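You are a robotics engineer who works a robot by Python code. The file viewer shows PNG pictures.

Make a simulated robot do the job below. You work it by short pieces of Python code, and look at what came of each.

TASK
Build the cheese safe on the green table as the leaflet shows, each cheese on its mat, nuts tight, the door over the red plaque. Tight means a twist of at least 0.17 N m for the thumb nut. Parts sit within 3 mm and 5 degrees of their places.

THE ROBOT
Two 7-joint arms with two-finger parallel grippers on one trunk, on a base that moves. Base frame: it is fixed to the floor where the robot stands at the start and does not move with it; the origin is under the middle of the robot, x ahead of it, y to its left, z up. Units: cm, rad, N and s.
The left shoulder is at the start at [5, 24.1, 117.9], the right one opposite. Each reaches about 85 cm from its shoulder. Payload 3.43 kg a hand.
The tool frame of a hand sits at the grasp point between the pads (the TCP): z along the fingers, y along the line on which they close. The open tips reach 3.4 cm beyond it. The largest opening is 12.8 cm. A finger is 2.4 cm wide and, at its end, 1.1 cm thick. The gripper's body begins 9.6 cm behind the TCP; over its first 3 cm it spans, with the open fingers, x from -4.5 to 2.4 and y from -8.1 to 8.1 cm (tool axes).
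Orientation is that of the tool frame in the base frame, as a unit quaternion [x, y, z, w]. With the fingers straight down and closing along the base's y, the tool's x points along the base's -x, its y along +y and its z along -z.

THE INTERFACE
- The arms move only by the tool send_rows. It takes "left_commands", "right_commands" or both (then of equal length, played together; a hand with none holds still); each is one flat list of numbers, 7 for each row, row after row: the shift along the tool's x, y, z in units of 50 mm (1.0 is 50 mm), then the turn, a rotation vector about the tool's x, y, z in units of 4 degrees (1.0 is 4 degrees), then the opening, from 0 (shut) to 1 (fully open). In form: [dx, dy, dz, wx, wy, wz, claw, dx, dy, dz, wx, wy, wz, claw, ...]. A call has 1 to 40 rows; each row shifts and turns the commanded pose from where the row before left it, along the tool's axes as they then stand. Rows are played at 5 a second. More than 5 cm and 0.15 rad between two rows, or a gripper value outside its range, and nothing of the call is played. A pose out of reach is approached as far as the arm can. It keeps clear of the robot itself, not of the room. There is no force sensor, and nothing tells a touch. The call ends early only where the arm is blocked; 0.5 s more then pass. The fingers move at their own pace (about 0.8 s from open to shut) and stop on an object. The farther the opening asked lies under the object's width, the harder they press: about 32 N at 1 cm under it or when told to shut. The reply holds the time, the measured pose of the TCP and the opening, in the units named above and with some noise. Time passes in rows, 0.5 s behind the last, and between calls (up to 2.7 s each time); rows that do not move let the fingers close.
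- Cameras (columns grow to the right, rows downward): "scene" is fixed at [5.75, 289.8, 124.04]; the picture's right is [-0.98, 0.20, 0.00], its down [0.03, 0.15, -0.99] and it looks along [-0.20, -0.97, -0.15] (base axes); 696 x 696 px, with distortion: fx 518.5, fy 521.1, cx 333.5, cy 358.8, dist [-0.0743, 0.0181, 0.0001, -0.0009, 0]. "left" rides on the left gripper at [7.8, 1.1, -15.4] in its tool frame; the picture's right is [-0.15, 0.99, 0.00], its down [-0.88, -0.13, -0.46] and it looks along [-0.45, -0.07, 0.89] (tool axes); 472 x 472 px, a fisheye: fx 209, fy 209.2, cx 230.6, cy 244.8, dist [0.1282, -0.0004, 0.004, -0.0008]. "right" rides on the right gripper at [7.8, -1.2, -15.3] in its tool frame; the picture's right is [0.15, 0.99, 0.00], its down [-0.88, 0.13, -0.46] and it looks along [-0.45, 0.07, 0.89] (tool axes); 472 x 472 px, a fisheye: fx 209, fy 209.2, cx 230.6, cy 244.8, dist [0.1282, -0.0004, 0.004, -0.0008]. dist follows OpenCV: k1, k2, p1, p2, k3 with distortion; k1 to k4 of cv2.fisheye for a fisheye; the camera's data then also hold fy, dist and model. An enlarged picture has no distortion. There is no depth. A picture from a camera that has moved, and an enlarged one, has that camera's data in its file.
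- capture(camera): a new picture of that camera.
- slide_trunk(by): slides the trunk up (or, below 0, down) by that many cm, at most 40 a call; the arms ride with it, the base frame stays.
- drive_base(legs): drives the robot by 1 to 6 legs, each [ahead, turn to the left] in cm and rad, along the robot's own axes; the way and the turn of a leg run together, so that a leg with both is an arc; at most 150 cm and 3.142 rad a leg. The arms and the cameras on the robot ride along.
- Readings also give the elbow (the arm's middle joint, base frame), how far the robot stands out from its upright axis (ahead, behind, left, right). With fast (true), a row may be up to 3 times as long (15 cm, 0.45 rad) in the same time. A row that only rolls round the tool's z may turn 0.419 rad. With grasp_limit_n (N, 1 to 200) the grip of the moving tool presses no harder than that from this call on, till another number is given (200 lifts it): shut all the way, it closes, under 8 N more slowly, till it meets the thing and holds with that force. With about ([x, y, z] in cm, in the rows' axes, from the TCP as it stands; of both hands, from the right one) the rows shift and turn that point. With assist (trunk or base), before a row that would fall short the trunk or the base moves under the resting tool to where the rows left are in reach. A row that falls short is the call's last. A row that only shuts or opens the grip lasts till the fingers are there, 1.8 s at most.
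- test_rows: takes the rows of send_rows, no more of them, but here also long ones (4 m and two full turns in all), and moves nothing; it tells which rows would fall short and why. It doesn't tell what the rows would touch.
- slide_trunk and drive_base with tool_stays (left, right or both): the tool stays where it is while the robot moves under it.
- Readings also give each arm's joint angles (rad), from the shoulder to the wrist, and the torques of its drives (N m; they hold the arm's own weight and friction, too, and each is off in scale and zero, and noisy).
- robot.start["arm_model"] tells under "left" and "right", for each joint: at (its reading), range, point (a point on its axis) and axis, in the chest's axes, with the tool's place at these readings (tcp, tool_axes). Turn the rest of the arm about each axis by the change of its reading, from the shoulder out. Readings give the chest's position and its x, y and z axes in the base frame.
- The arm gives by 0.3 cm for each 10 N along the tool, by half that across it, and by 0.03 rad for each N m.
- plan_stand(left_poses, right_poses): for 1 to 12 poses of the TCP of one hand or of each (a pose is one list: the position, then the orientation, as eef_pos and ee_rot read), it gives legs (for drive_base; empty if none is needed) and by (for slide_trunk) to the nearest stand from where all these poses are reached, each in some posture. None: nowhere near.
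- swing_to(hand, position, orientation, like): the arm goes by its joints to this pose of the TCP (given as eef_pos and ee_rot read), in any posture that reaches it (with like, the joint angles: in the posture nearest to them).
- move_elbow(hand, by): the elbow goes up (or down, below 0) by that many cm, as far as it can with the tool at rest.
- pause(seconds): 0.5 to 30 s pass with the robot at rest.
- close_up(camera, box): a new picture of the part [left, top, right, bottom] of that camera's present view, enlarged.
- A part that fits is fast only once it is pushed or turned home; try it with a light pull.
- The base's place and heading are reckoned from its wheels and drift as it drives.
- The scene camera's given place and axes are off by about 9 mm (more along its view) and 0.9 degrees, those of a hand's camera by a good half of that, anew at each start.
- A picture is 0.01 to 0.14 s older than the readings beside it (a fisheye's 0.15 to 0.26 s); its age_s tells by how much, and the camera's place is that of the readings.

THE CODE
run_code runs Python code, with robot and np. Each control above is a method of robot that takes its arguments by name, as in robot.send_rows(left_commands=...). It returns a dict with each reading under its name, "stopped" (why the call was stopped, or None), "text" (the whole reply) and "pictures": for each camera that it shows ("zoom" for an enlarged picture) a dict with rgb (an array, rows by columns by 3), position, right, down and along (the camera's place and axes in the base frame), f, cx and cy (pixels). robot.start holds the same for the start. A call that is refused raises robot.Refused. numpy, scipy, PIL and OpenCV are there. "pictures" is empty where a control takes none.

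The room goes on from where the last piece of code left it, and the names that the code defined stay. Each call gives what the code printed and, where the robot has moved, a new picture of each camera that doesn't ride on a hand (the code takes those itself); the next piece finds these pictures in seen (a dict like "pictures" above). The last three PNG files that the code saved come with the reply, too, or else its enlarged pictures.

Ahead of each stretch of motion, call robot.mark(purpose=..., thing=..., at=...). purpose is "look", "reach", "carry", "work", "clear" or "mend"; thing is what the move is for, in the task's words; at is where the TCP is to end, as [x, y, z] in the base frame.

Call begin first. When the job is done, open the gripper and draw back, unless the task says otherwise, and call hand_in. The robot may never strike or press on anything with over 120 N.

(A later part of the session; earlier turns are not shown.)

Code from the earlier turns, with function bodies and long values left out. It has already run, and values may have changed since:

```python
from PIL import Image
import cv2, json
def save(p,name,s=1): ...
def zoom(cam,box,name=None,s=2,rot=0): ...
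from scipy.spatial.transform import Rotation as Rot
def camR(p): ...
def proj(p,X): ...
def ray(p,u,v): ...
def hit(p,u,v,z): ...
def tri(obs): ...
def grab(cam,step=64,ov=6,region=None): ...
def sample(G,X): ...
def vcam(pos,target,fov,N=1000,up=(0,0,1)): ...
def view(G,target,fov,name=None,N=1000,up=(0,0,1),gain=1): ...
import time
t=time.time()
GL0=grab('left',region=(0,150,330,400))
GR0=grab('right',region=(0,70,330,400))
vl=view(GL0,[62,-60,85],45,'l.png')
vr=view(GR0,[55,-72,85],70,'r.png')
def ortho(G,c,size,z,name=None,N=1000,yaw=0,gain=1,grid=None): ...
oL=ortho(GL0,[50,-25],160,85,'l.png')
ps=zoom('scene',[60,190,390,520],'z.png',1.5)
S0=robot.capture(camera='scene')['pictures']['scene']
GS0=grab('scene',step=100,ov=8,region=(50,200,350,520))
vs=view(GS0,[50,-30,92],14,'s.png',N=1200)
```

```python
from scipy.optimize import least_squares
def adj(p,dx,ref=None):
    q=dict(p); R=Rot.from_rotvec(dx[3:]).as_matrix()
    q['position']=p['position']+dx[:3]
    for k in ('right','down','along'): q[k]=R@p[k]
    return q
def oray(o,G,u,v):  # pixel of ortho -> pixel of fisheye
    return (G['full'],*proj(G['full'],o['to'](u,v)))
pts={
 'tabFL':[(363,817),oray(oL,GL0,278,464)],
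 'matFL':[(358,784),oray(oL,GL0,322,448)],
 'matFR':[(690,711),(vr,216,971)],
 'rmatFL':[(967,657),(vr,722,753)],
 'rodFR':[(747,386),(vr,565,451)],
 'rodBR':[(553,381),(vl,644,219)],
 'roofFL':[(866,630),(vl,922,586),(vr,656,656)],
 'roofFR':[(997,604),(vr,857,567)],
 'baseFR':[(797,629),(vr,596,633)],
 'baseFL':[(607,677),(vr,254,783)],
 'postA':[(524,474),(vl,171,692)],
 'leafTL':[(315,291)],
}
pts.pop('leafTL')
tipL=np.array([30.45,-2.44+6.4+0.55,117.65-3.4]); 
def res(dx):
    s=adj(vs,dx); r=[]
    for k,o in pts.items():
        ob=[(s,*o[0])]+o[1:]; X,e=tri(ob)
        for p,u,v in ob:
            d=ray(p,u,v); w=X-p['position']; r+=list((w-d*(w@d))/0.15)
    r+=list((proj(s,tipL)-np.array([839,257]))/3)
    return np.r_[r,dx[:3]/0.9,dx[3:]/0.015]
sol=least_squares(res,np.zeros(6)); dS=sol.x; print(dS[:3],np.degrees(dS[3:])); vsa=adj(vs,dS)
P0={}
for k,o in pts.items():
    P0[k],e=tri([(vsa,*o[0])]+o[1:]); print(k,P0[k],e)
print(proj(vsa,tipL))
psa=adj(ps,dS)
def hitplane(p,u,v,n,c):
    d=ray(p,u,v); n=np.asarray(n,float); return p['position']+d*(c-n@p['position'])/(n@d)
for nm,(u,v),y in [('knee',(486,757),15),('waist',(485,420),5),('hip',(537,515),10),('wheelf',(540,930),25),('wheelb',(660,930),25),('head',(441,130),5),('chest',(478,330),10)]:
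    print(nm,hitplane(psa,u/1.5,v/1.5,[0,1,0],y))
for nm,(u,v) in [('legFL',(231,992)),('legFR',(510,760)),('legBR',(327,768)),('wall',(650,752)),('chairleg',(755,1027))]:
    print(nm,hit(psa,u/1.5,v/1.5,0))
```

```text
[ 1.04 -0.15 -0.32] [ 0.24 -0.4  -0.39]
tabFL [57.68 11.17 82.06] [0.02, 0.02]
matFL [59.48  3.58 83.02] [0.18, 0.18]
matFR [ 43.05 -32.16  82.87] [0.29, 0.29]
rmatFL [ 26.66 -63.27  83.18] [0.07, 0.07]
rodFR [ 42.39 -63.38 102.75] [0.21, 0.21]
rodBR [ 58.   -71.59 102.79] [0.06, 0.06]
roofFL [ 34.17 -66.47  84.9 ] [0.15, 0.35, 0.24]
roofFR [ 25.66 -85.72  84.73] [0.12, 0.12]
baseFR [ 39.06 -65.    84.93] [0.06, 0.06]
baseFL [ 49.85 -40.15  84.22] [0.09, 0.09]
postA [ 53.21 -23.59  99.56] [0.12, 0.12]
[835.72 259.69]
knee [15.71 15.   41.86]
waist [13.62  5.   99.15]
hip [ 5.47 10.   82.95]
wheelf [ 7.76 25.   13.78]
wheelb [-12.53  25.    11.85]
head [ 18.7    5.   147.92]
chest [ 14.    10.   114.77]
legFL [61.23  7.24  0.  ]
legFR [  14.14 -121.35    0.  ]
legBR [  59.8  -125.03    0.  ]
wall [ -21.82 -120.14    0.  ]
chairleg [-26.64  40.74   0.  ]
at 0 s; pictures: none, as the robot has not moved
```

```python
TY=np.radians(-23.5)
eu=np.array([np.cos(TY),np.sin(TY),0]); ev=np.array([-np.sin(TY),np.cos(TY),0]); ez=np.array([0,0,1.])
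def W(u,v,z=0): return u*eu+v*ev+z*ez
def T(P): P=np.asarray(P,float); return np.array([P@eu,P@ev,P@ez])
goal=W(27,-32); hf=TY-np.radians(15)
d=goal[:2]-np.array([-0.09,0.16]); be=np.arctan2(d[1],d[0]); h0=2*be-hf; a=hf-h0
Ls=np.linalg.norm(d)*(a/2)/np.sin(a/2)
print(np.degrees([h0,a]),Ls)
endL=goal+Rot.from_rotvec([0,0,hf]).apply([30.45,-2.44,117.65])
robot.mark(purpose='reach',thing='corner posts of the cheese safe',at=[float(x) for x in endL])
r=robot.drive_base(legs=[[0,float(h0-0.003)],[float(Ls),float(a)]])
print(r['text'])
L1=robot.capture(camera='left')['pictures']['left']; R1=robot.capture(camera='right')['pictures']['right']
save(L1,'l.png',2); save(R1,'r.png',2)
```

```text
[-108.08   69.58] 44.74720193026855
clock: 8.3
left_eef_pos: [30.88, -62.54, 117.65]
left_ee_rot: [0.347, 0.938, 0.0, 0.0]
left_opening: 12.8
left_joint angles: [2.15, 0.155, -1.391, 1.684, -0.963, 1.74, -1.504]
left_joint torques: [10.89, 2.49, 4.69, -3.28, -0.09, 0.09, -0.01]
left_elbow: [50.22, -40.21, 135.07]
right_eef_pos: [11.3, -84.87, 115.57]
right_ee_rot: [0.348, 0.937, 0.0, 0.0]
right_opening: 12.81
right_joint angles: [-0.009, 2.089, 0.534, 2.098, -0.862, 1.696, -2.421]
right_joint torques: [5.17, 5.92, 4.56, -3.76, -0.02, 0.0, 0.0]
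right_elbow: [-18.1, -83.72, 134.31]
trunk travel left (down, up): [-35.0, 5.1]
robot x, y, heading: [9.59, -40.99, -0.71]
stands out: [37.2, 28.0, 32.2, 58.0]
chest position: [9.44, -40.73, 117.91]
chest axes: [[0.7584, -0.6518, -0.0002], [0.6518, 0.7584, -0.0001], [0.0002, -0.0001, 1.0]]
cut short: leg 2
at 8 s; pictures: scene, l.png, r.png
```

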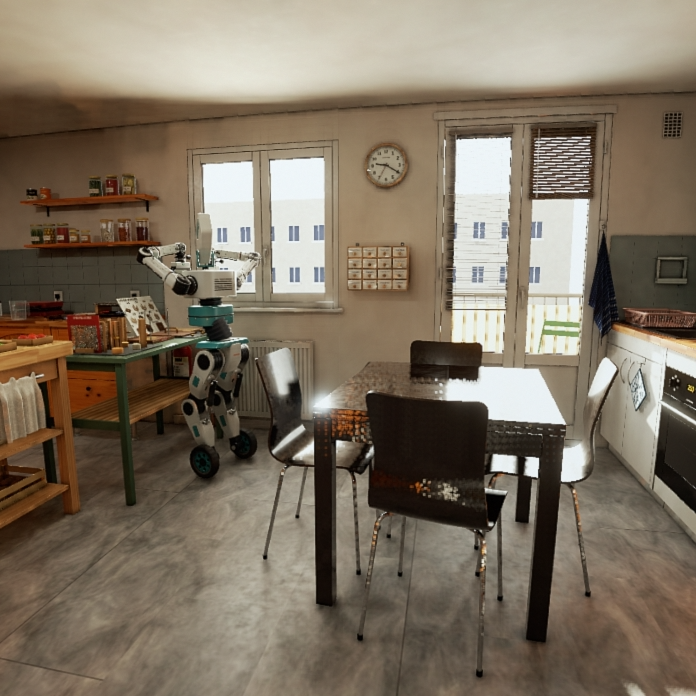

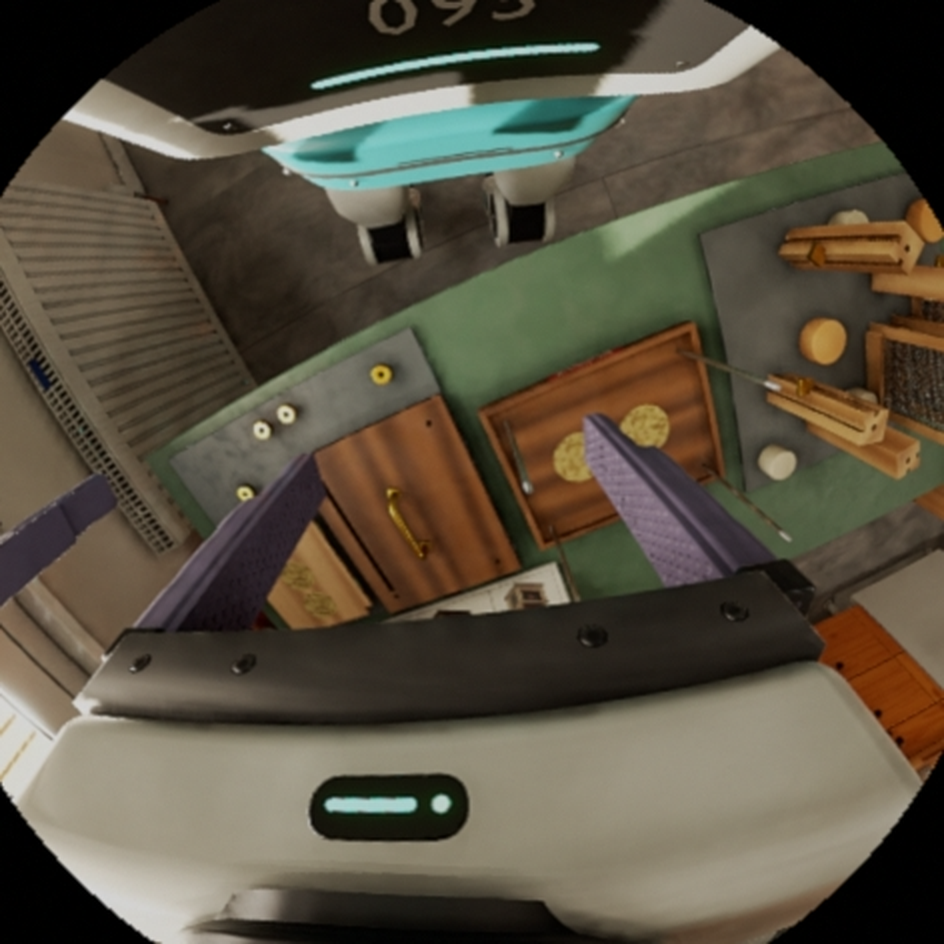

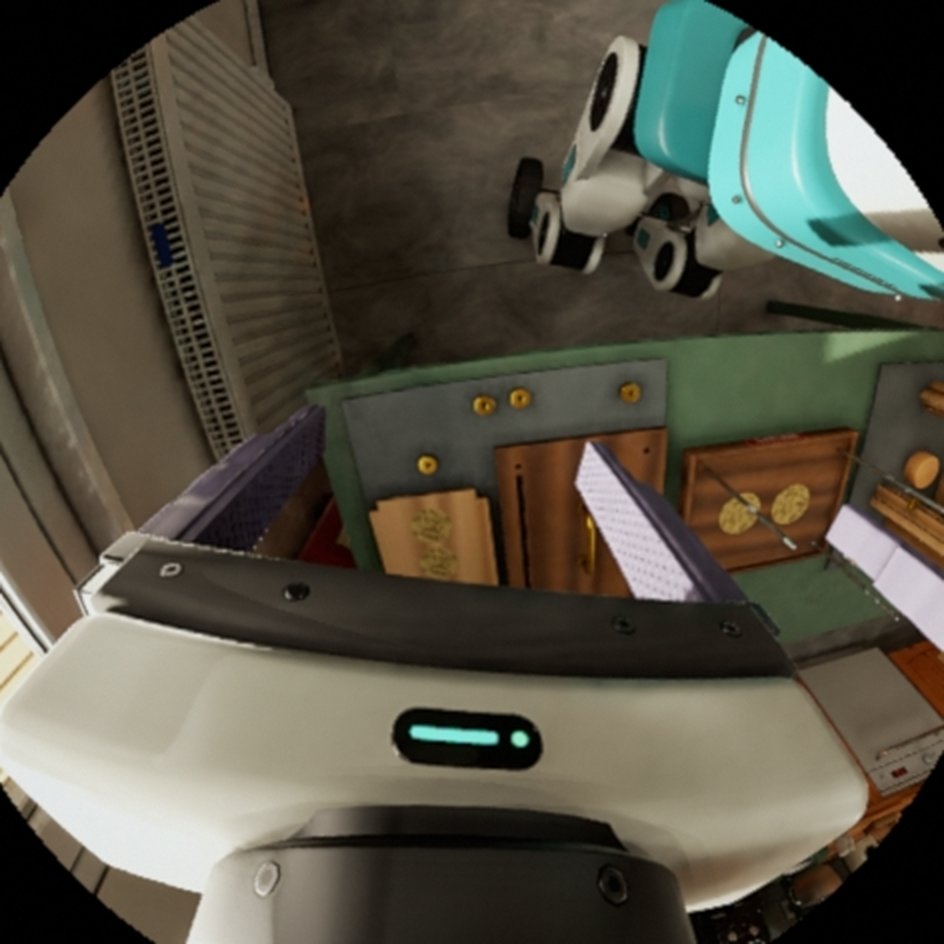

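```python
print(r['stopped']); print([k for k in r.keys()])
ps1=zoom('scene',[110,290,290,490],'z.png',1.5)
GL1=grab('left',region=(40,50,472,330)); GR1=grab('right',region=(130,130,472,330))
oL=ortho(GL1,W(72,-28),130,83,'l.png',N=1300,yaw=TY); oR=ortho(GR1,W(72,-28),130,83,'r.png',N=1300,yaw=TY)
```

```text
None
['stopped', 'text', 'clock', 'left_eef_pos', 'left_ee_rot', 'left_opening', 'left_joint angles', 'left_joint torques', 'left_elbow', 'right_eef_pos', 'right_ee_rot', 'right_opening', 'right_joint angles', 'right_joint torques', 'right_elbow', 'trunk travel left (down, up)', 'robot x, y, heading', 'stands out', 'chest position', 'chest axes', 'cut short', 'pictures']
at 8 s; pictures: z.png, l.png, r.png
```

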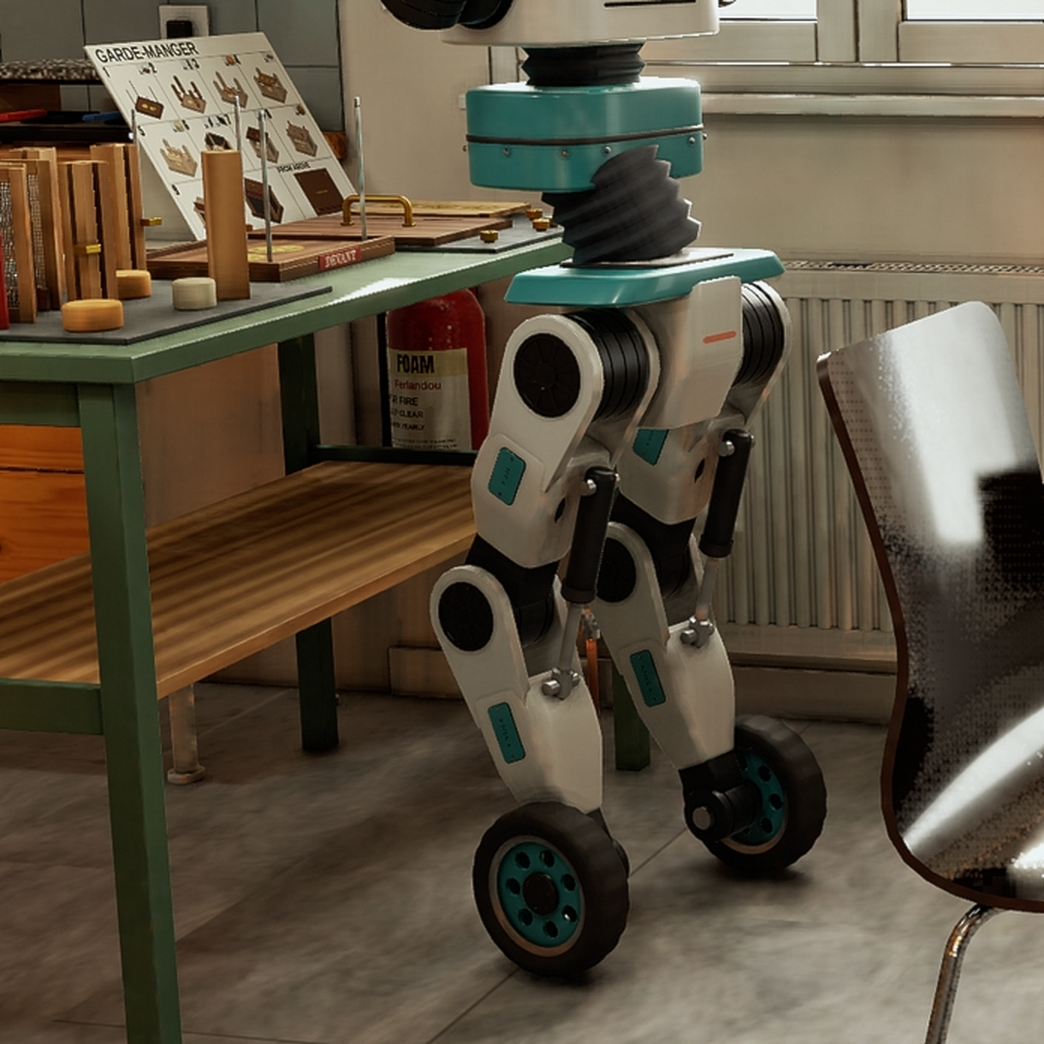

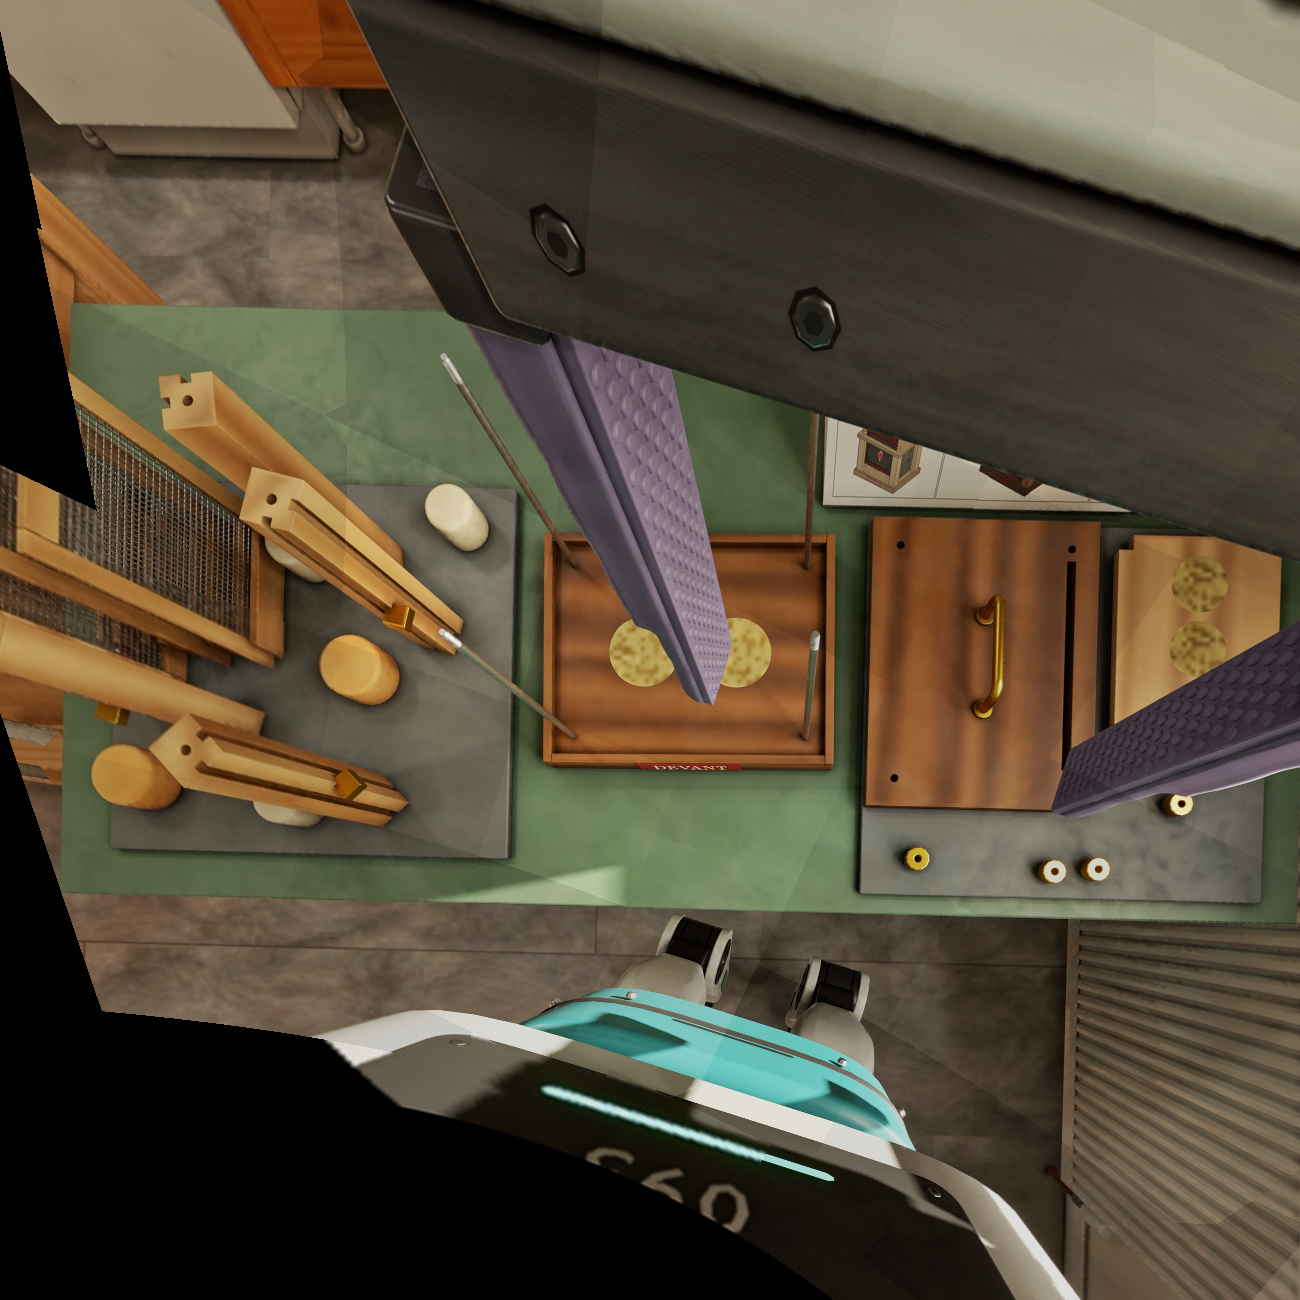

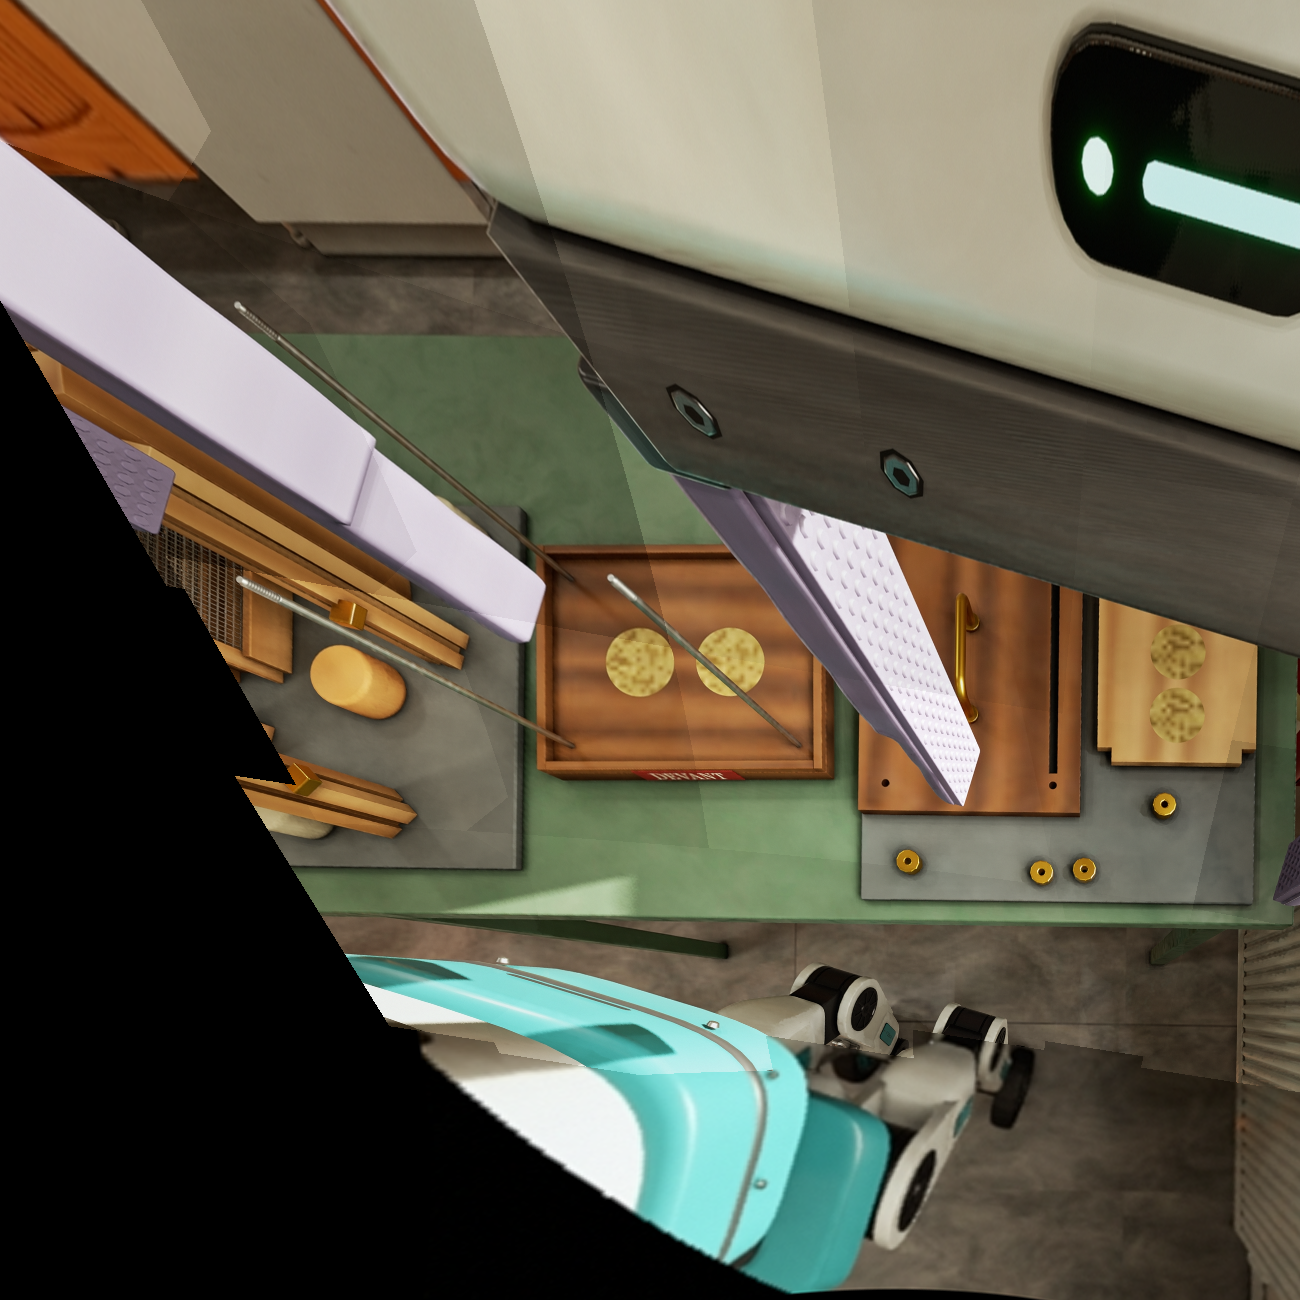

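```python
v1=view(GL1,W(72,3,92),50,'a.png',N=1300,gain=1.2)
v2=view(GL1,W(72,-32,88),50,'b.png',N=1300,up=eu,gain=1.2)
v3=view(GR1,W(72,-32,88),40,'c.png',N=1300,up=eu,gain=1.2)
print(T(GL1['full']['position']),T(GR1['full']['position']))
```

```text
[ 46.11 -41.71 133.11] [ 36.29 -72.09 130.89]
at 8 s; pictures: a.png, b.png, c.png
```

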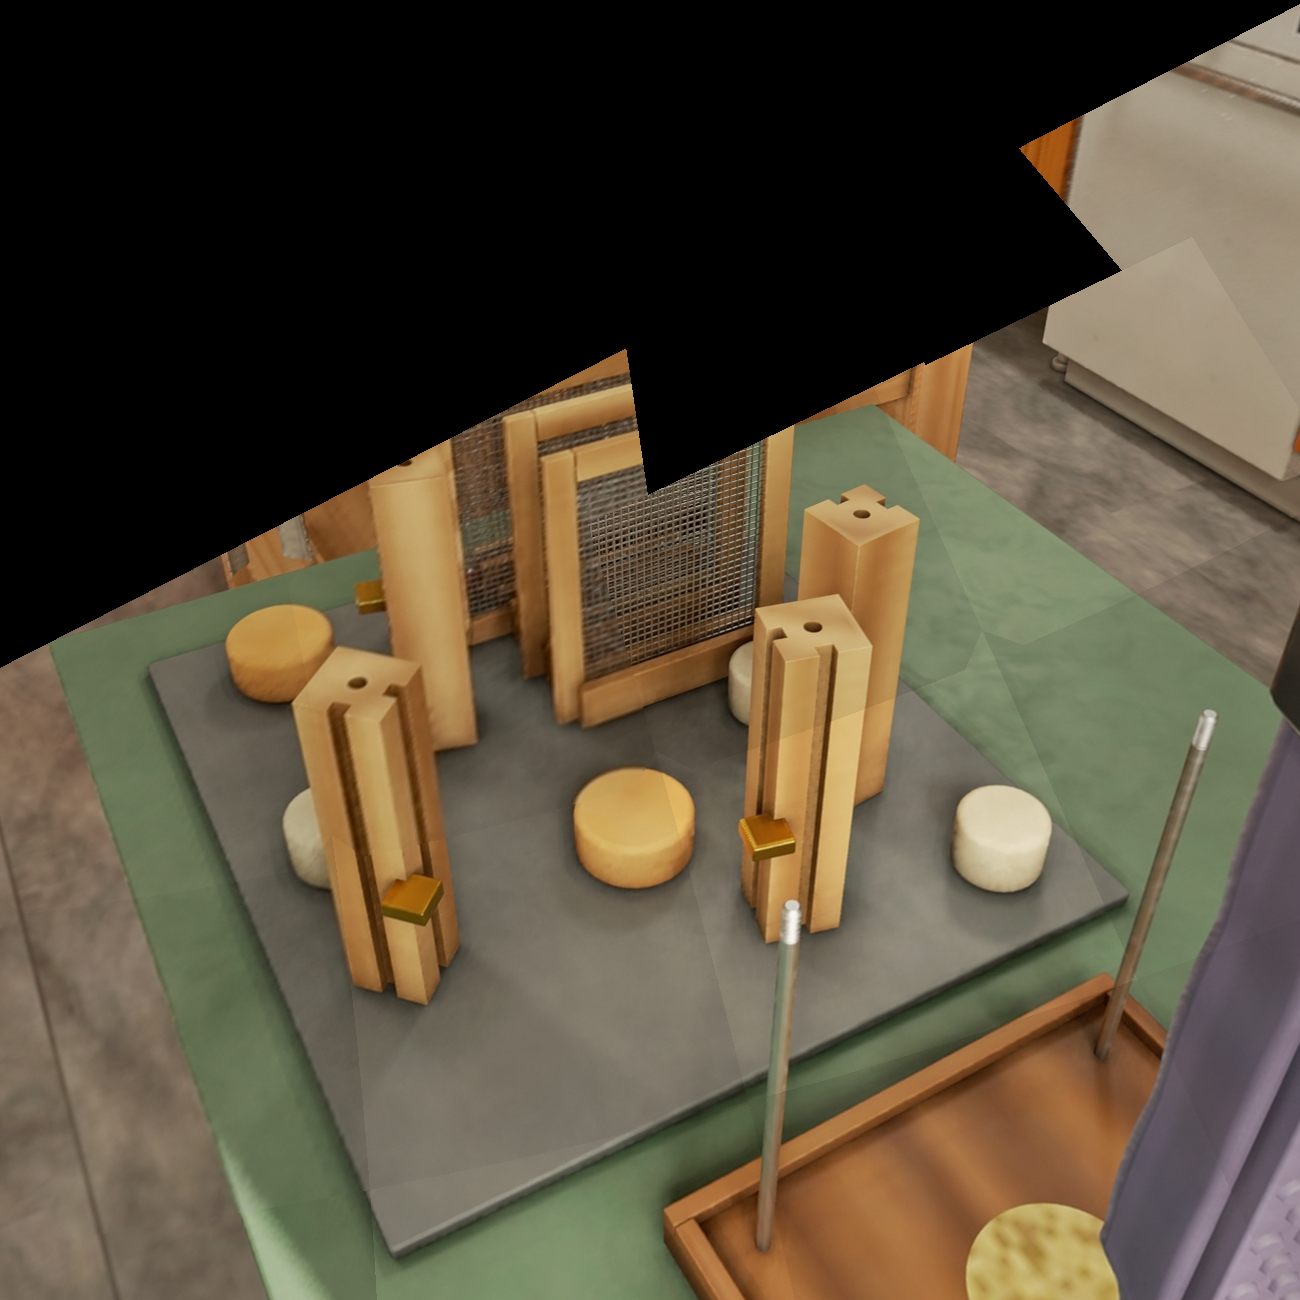

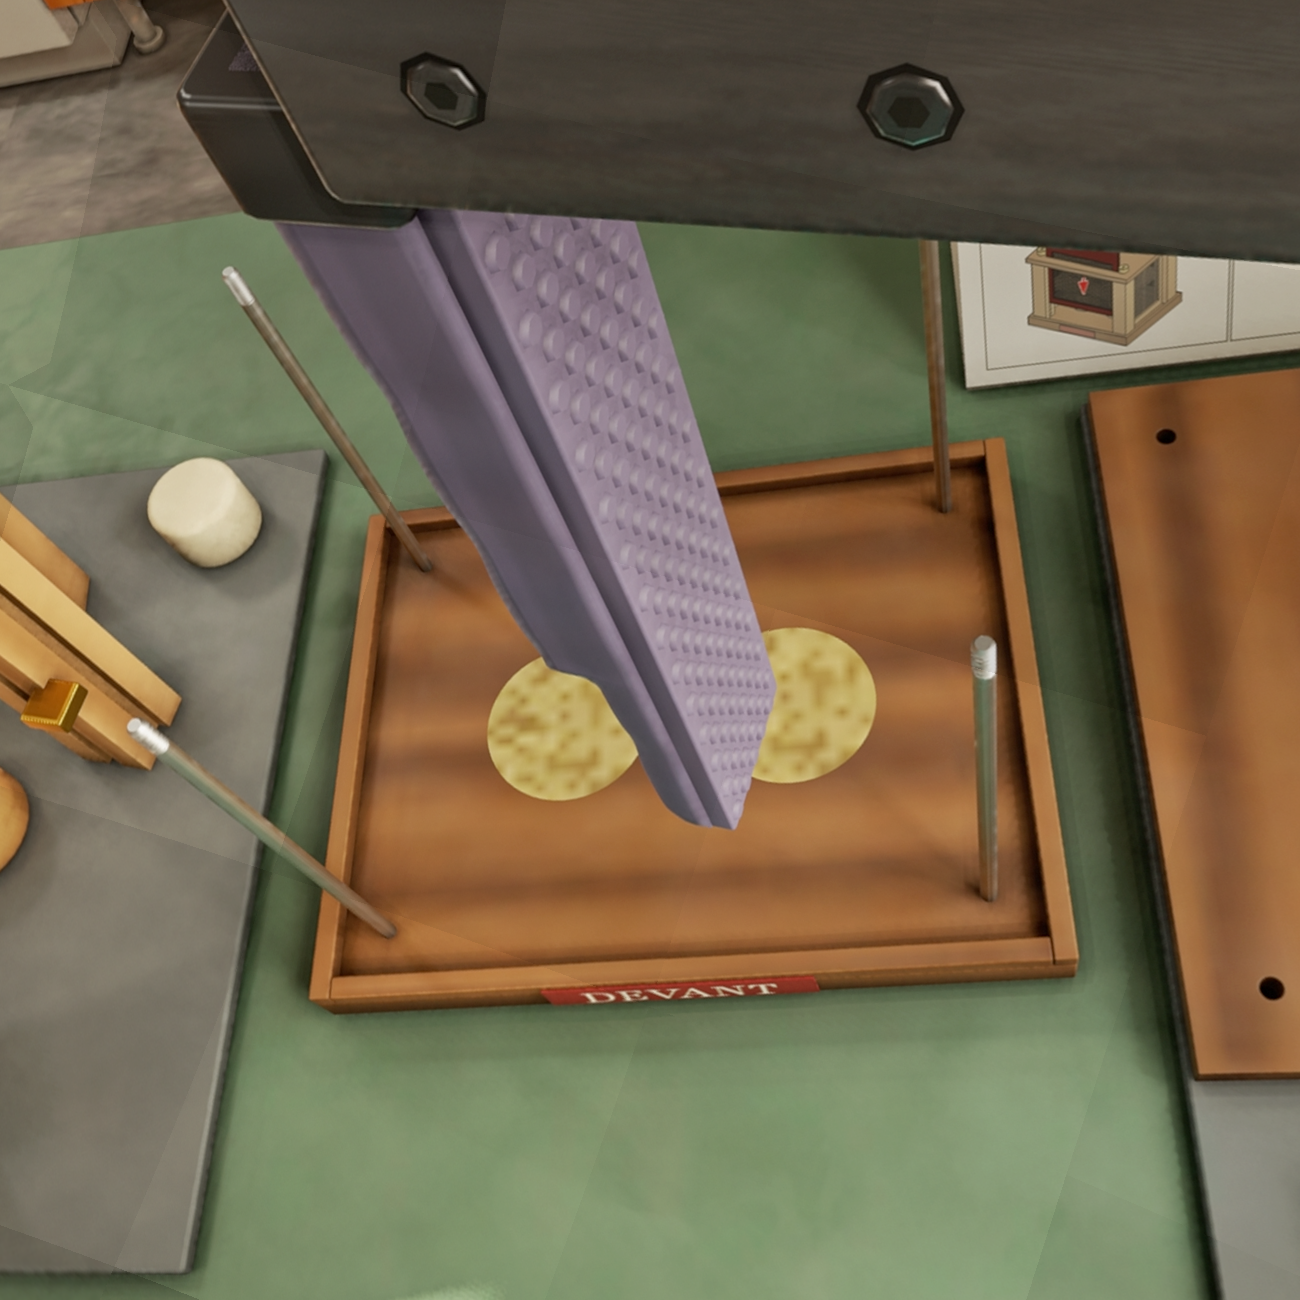

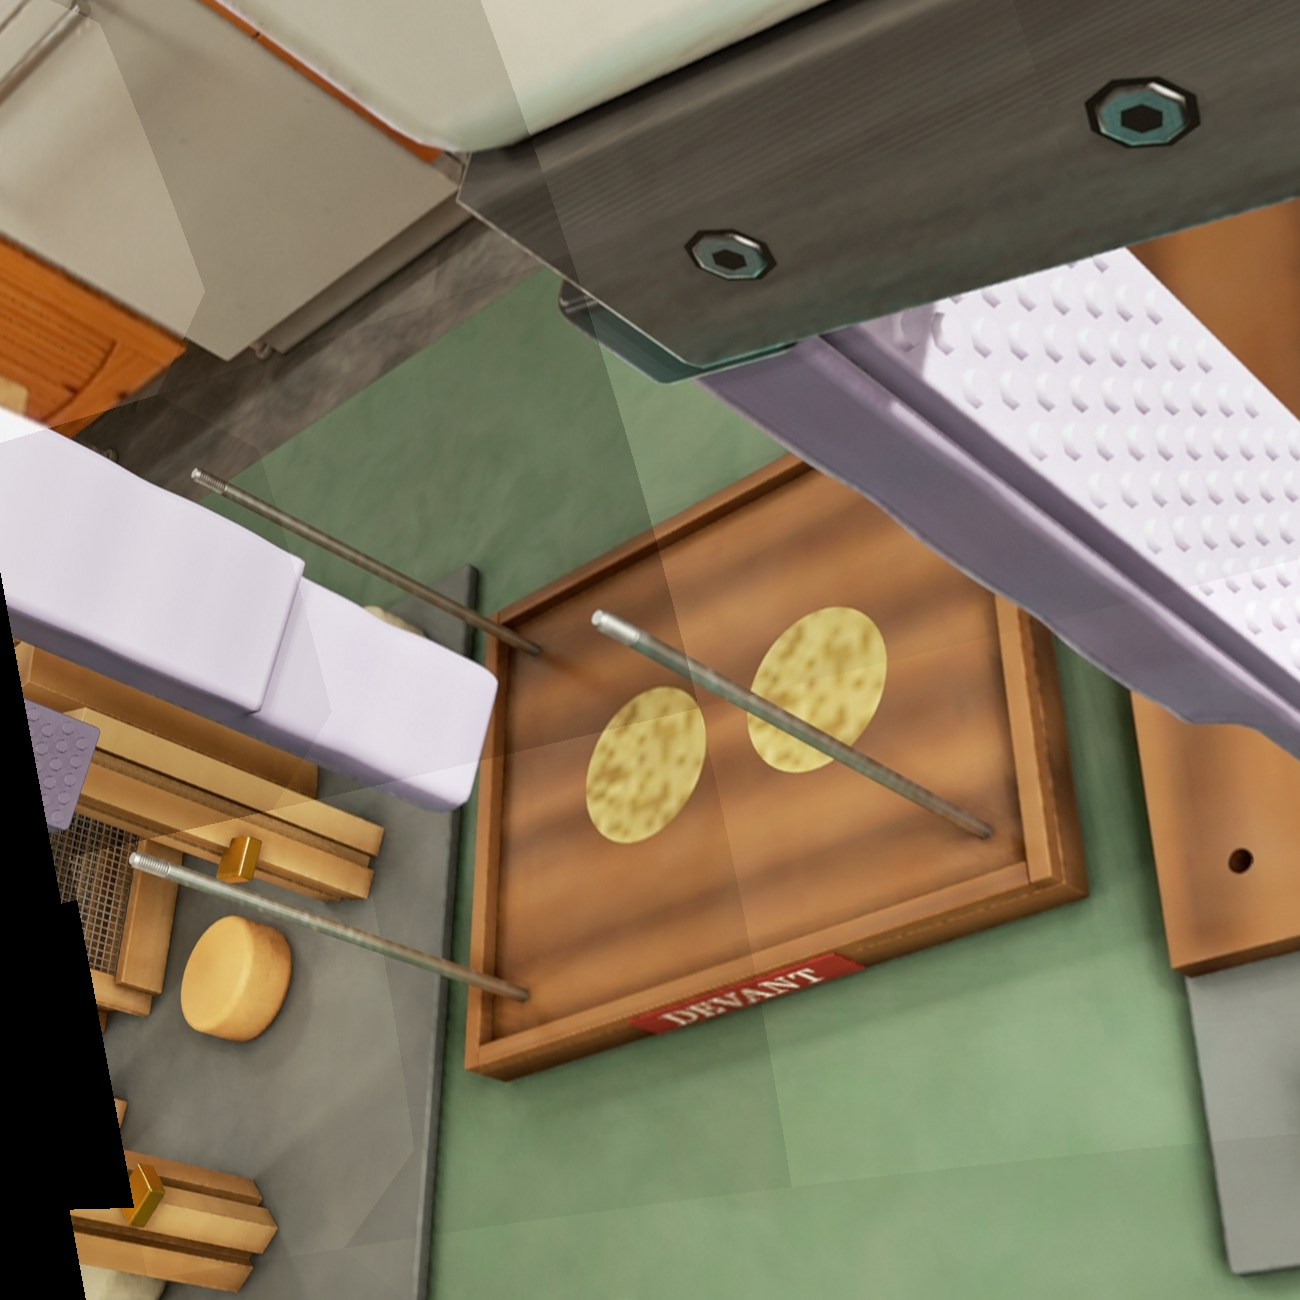

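```python
state=r
def pose(st,h): return np.array(st[h+'_eef_pos'],float),Rot.from_quat(st[h+'_ee_rot']).as_matrix()
MOUNT={}
for h,G in (('left',GL1),('right',GR1)):
    ms=[]
    for st,GG in ((robot.start,GL0 if h=='left' else GR0),(state,G)):
        p,R=pose(st,h); f=GG['full']; ms.append((R.T@(f['position']-p),R.T@camR(f)))
        print(h,ms[-1][0],np.round(ms[-1][1].T.ravel(),4).tolist())
    MOUNT[h]=(np.mean([m[0] for m in ms],0),Rot.from_matrix([m[1] for m in ms]).mean().as_matrix())
def toolplane(G,h,xs,name,N=1300):
    # picture of the tool's plane x=xs, right = +y, up = +z
    f=G['full']; Rt=camR(f)@MOUNT[h][1].T; pt=f['position']-Rt@MOUNT[h][0]
    uu,vv=np.meshgrid(np.arange(N),np.arange(1000)); s=0.015
    Y=(uu-(N-1)/2)*s; Z=5-vv*s
    X=pt+xs*Rt[:,0]+Y[...,None]*Rt[:,1]+Z[...,None]*Rt[:,2]
    im=sample(G,X).copy()
    for y in (-6.4,0,6.4): cv2.line(im,(int(round(y/s+(N-1)/2)),0),(int(round(y/s+(N-1)/2)),999),(255,0,0),1)
    for z in (3.4,0): cv2.line(im,(0,int((5-z)/s)),(N,int((5-z)/s)),(255,0,0),1)
    Image.fromarray(im).save(name)
toolplane(GL0,'left',1.2,'a.png'); toolplane(GR0,'right',1.2,'b.png')
```

```text
left [  7.73   0.92 -15.39] [-0.1478, 0.989, -0.0007, -0.8801, -0.1318, -0.4562, -0.4512, -0.0668, 0.8899]
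left [  7.81   1.08 -15.46] [-0.1457, 0.9893, 0.0007, -0.8803, -0.1293, -0.4565, -0.4515, -0.0671, 0.8897]
right [  7.78  -1.23 -15.32] [0.1469, 0.9891, 0.0001, -0.8803, 0.1308, -0.456, -0.4511, 0.0669, 0.89]
right [  7.93  -1.17 -15.32] [0.1463, 0.9892, 0.0001, -0.88, 0.1302, -0.4567, -0.4518, 0.0667, 0.8896]
at 8 s; pictures: a.png, b.png
```

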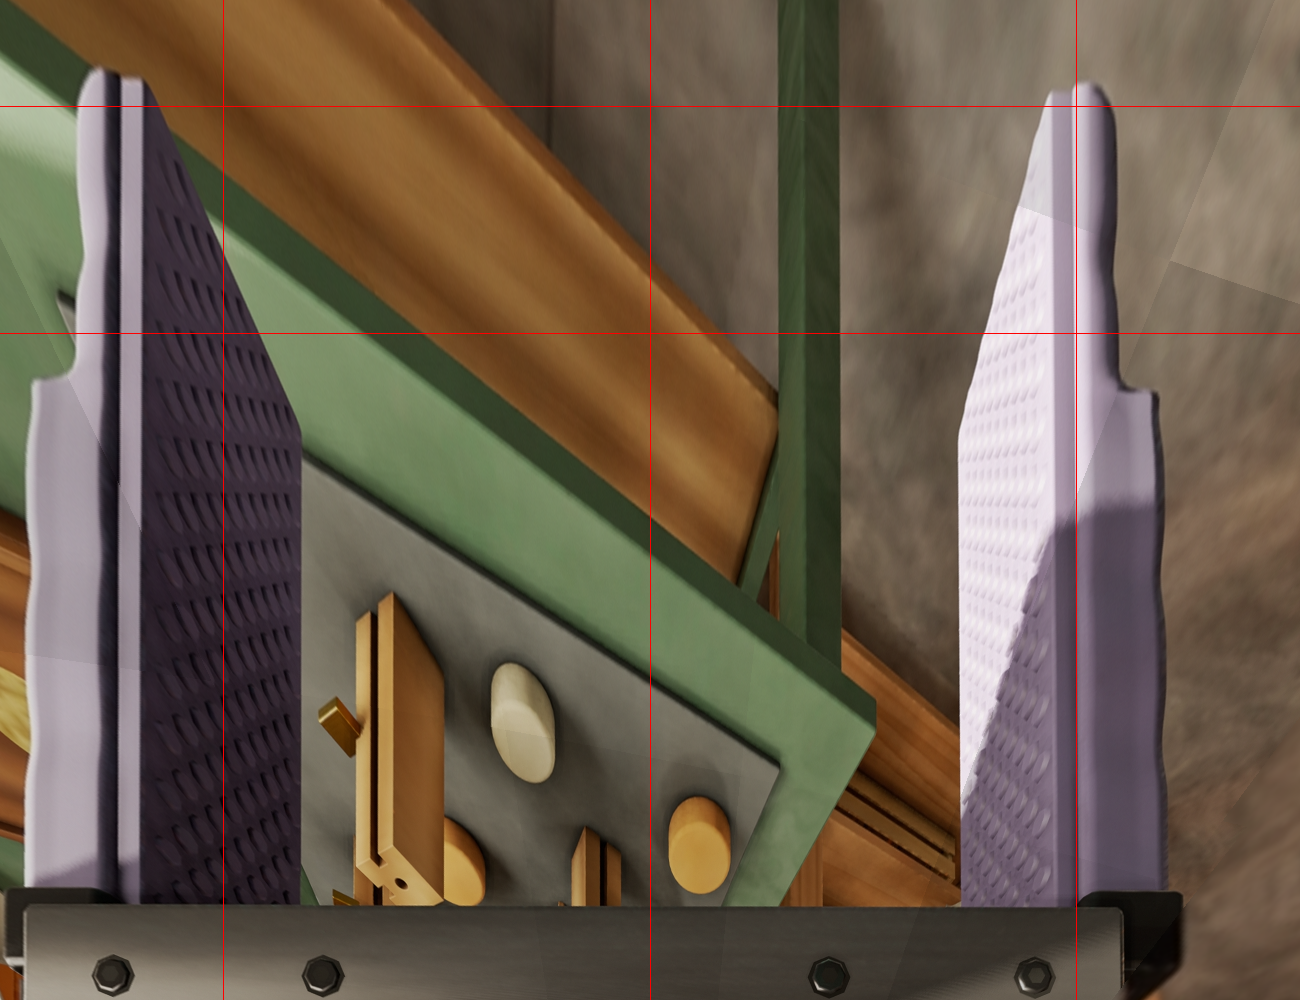

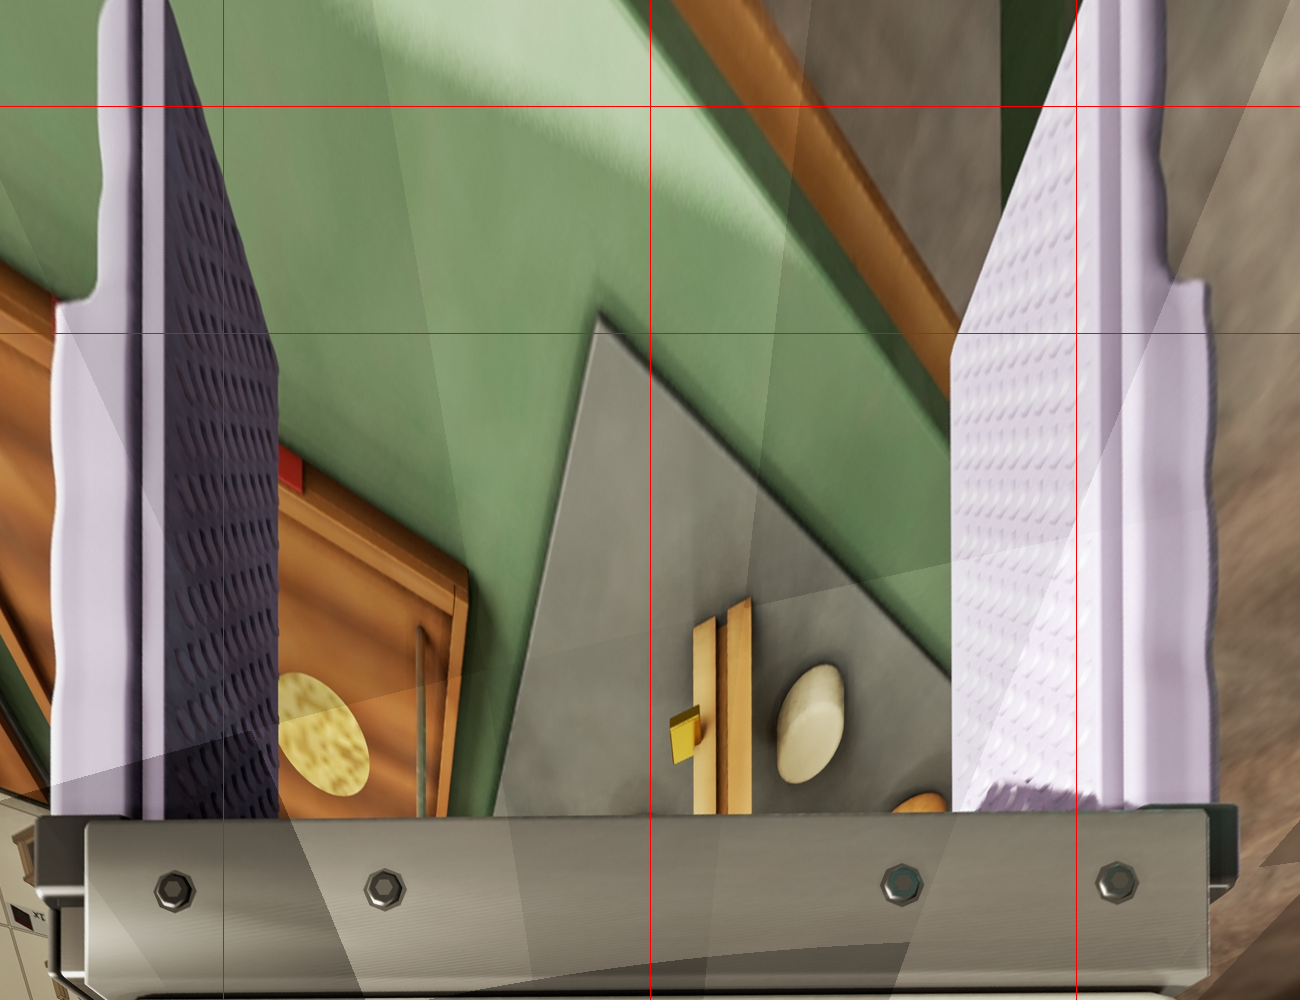

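```python
from scipy.ndimage import gaussian_filter1d, map_coordinates
def pick_tile(G,X):
    "tile that holds the points X (n,3) best"
    best=None; bm=-1e9
    for b,t in G['tiles']:
        q=proj(t,X); H,Wd=t['rgb'].shape[:2]
        if np.isnan(q).any(): continue
        m=min(q[:,0].min(),q[:,1].min(),Wd-1-q[:,0].max(),H-1-q[:,1].max())
        if m>1:
            c=proj(G['full'],X.mean(0)); inside=max(abs(c[0]-(b[0]+b[2])/2)/(b[2]-b[0]),abs(c[1]-(b[1]+b[3])/2)/(b[3]-b[1]))
            sc=t['f']/1000-inside
            if sc>bm: bm=sc; best=t
    return best if best is not None else G['full']
def patch(G,X):
    t=pick_tile(G,np.array([X[0,0],X[0,-1],X[-1,0],X[-1,-1]])); q=proj(t,X).astype(np.float32)
    return cv2.remap(t['rgb'],q[...,0],q[...,1],cv2.INTER_CUBIC).astype(float)
def toolframe(G,h):
    f=G['full']; Rt=camR(f)@MOUNT[h][1].T; return f['position']-Rt@MOUNT[h][0],Rt
# nominal mounts as stated
def mountR(s): 
    a=np.array([-0.4514,-s*0.0669,0.8898]); r_=np.array([-s*0.1465,0.9892,0]); r_-=a*(a@r_)/(a@a); a/=np.linalg.norm(a); r_/=np.linalg.norm(r_)
    return np.stack([r_,np.cross(a,r_),a],1)
MOUNT={'left':(np.array([7.8,1.1,-15.4]),mountR(1)),'right':(np.array([7.8,-1.2,-15.3]),mountR(-1))}
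def crop_tool(G,h,c,half=0.9,n=300):
    pt,Rt=toolframe(G,h); f=G['full']; P=pt+Rt@np.array(c)
    v=vcam(f['position'],P,np.degrees(2*half/np.linalg.norm(P-f['position'])),n,up=Rt[:,0])
    uu,vv=np.meshgrid(np.arange(n),np.arange(n))
    X=v['position']+20*(v['along']+((uu-v['cx'])/v['f'])[...,None]*v['right']+((vv-v['cy'])/v['f'])[...,None]*v['down'])
    v['rgb']=patch(G,X).clip(0,255).astype(np.uint8); return v
def tp(u,v): return [1.2,(u-649.5)*0.015,5-v*0.015]
rows=[]; FC={}
for h,G,lst in (('left',GL0,[(143,78),(301,432),(1052,92),(959,437)]),('left',GL1,[(143,78),(301,432),(1052,92),(959,437)]),('right',GR0,[(165,-10),(278,370),(1100,-30),(952,356)]),('right',GR1,[(165,-10),(278,370),(1100,-30),(952,356)])):
    cs=[crop_tool(G,h,tp(*q)) for q in lst]; FC[(h,id(G))]=cs
    rows.append(np.hstack([c['rgb'] for c in cs]))
Image.fromarray(np.vstack(rows)).save('a.png')
for i in range(3): print(robot.capture(camera='left')['pictures']['left']['position'])
```

```text
[ 25.65 -56.64 133.11]
[ 25.65 -56.64 133.11]
[ 25.65 -56.64 133.11]
at 8 s; pictures: a.png
```

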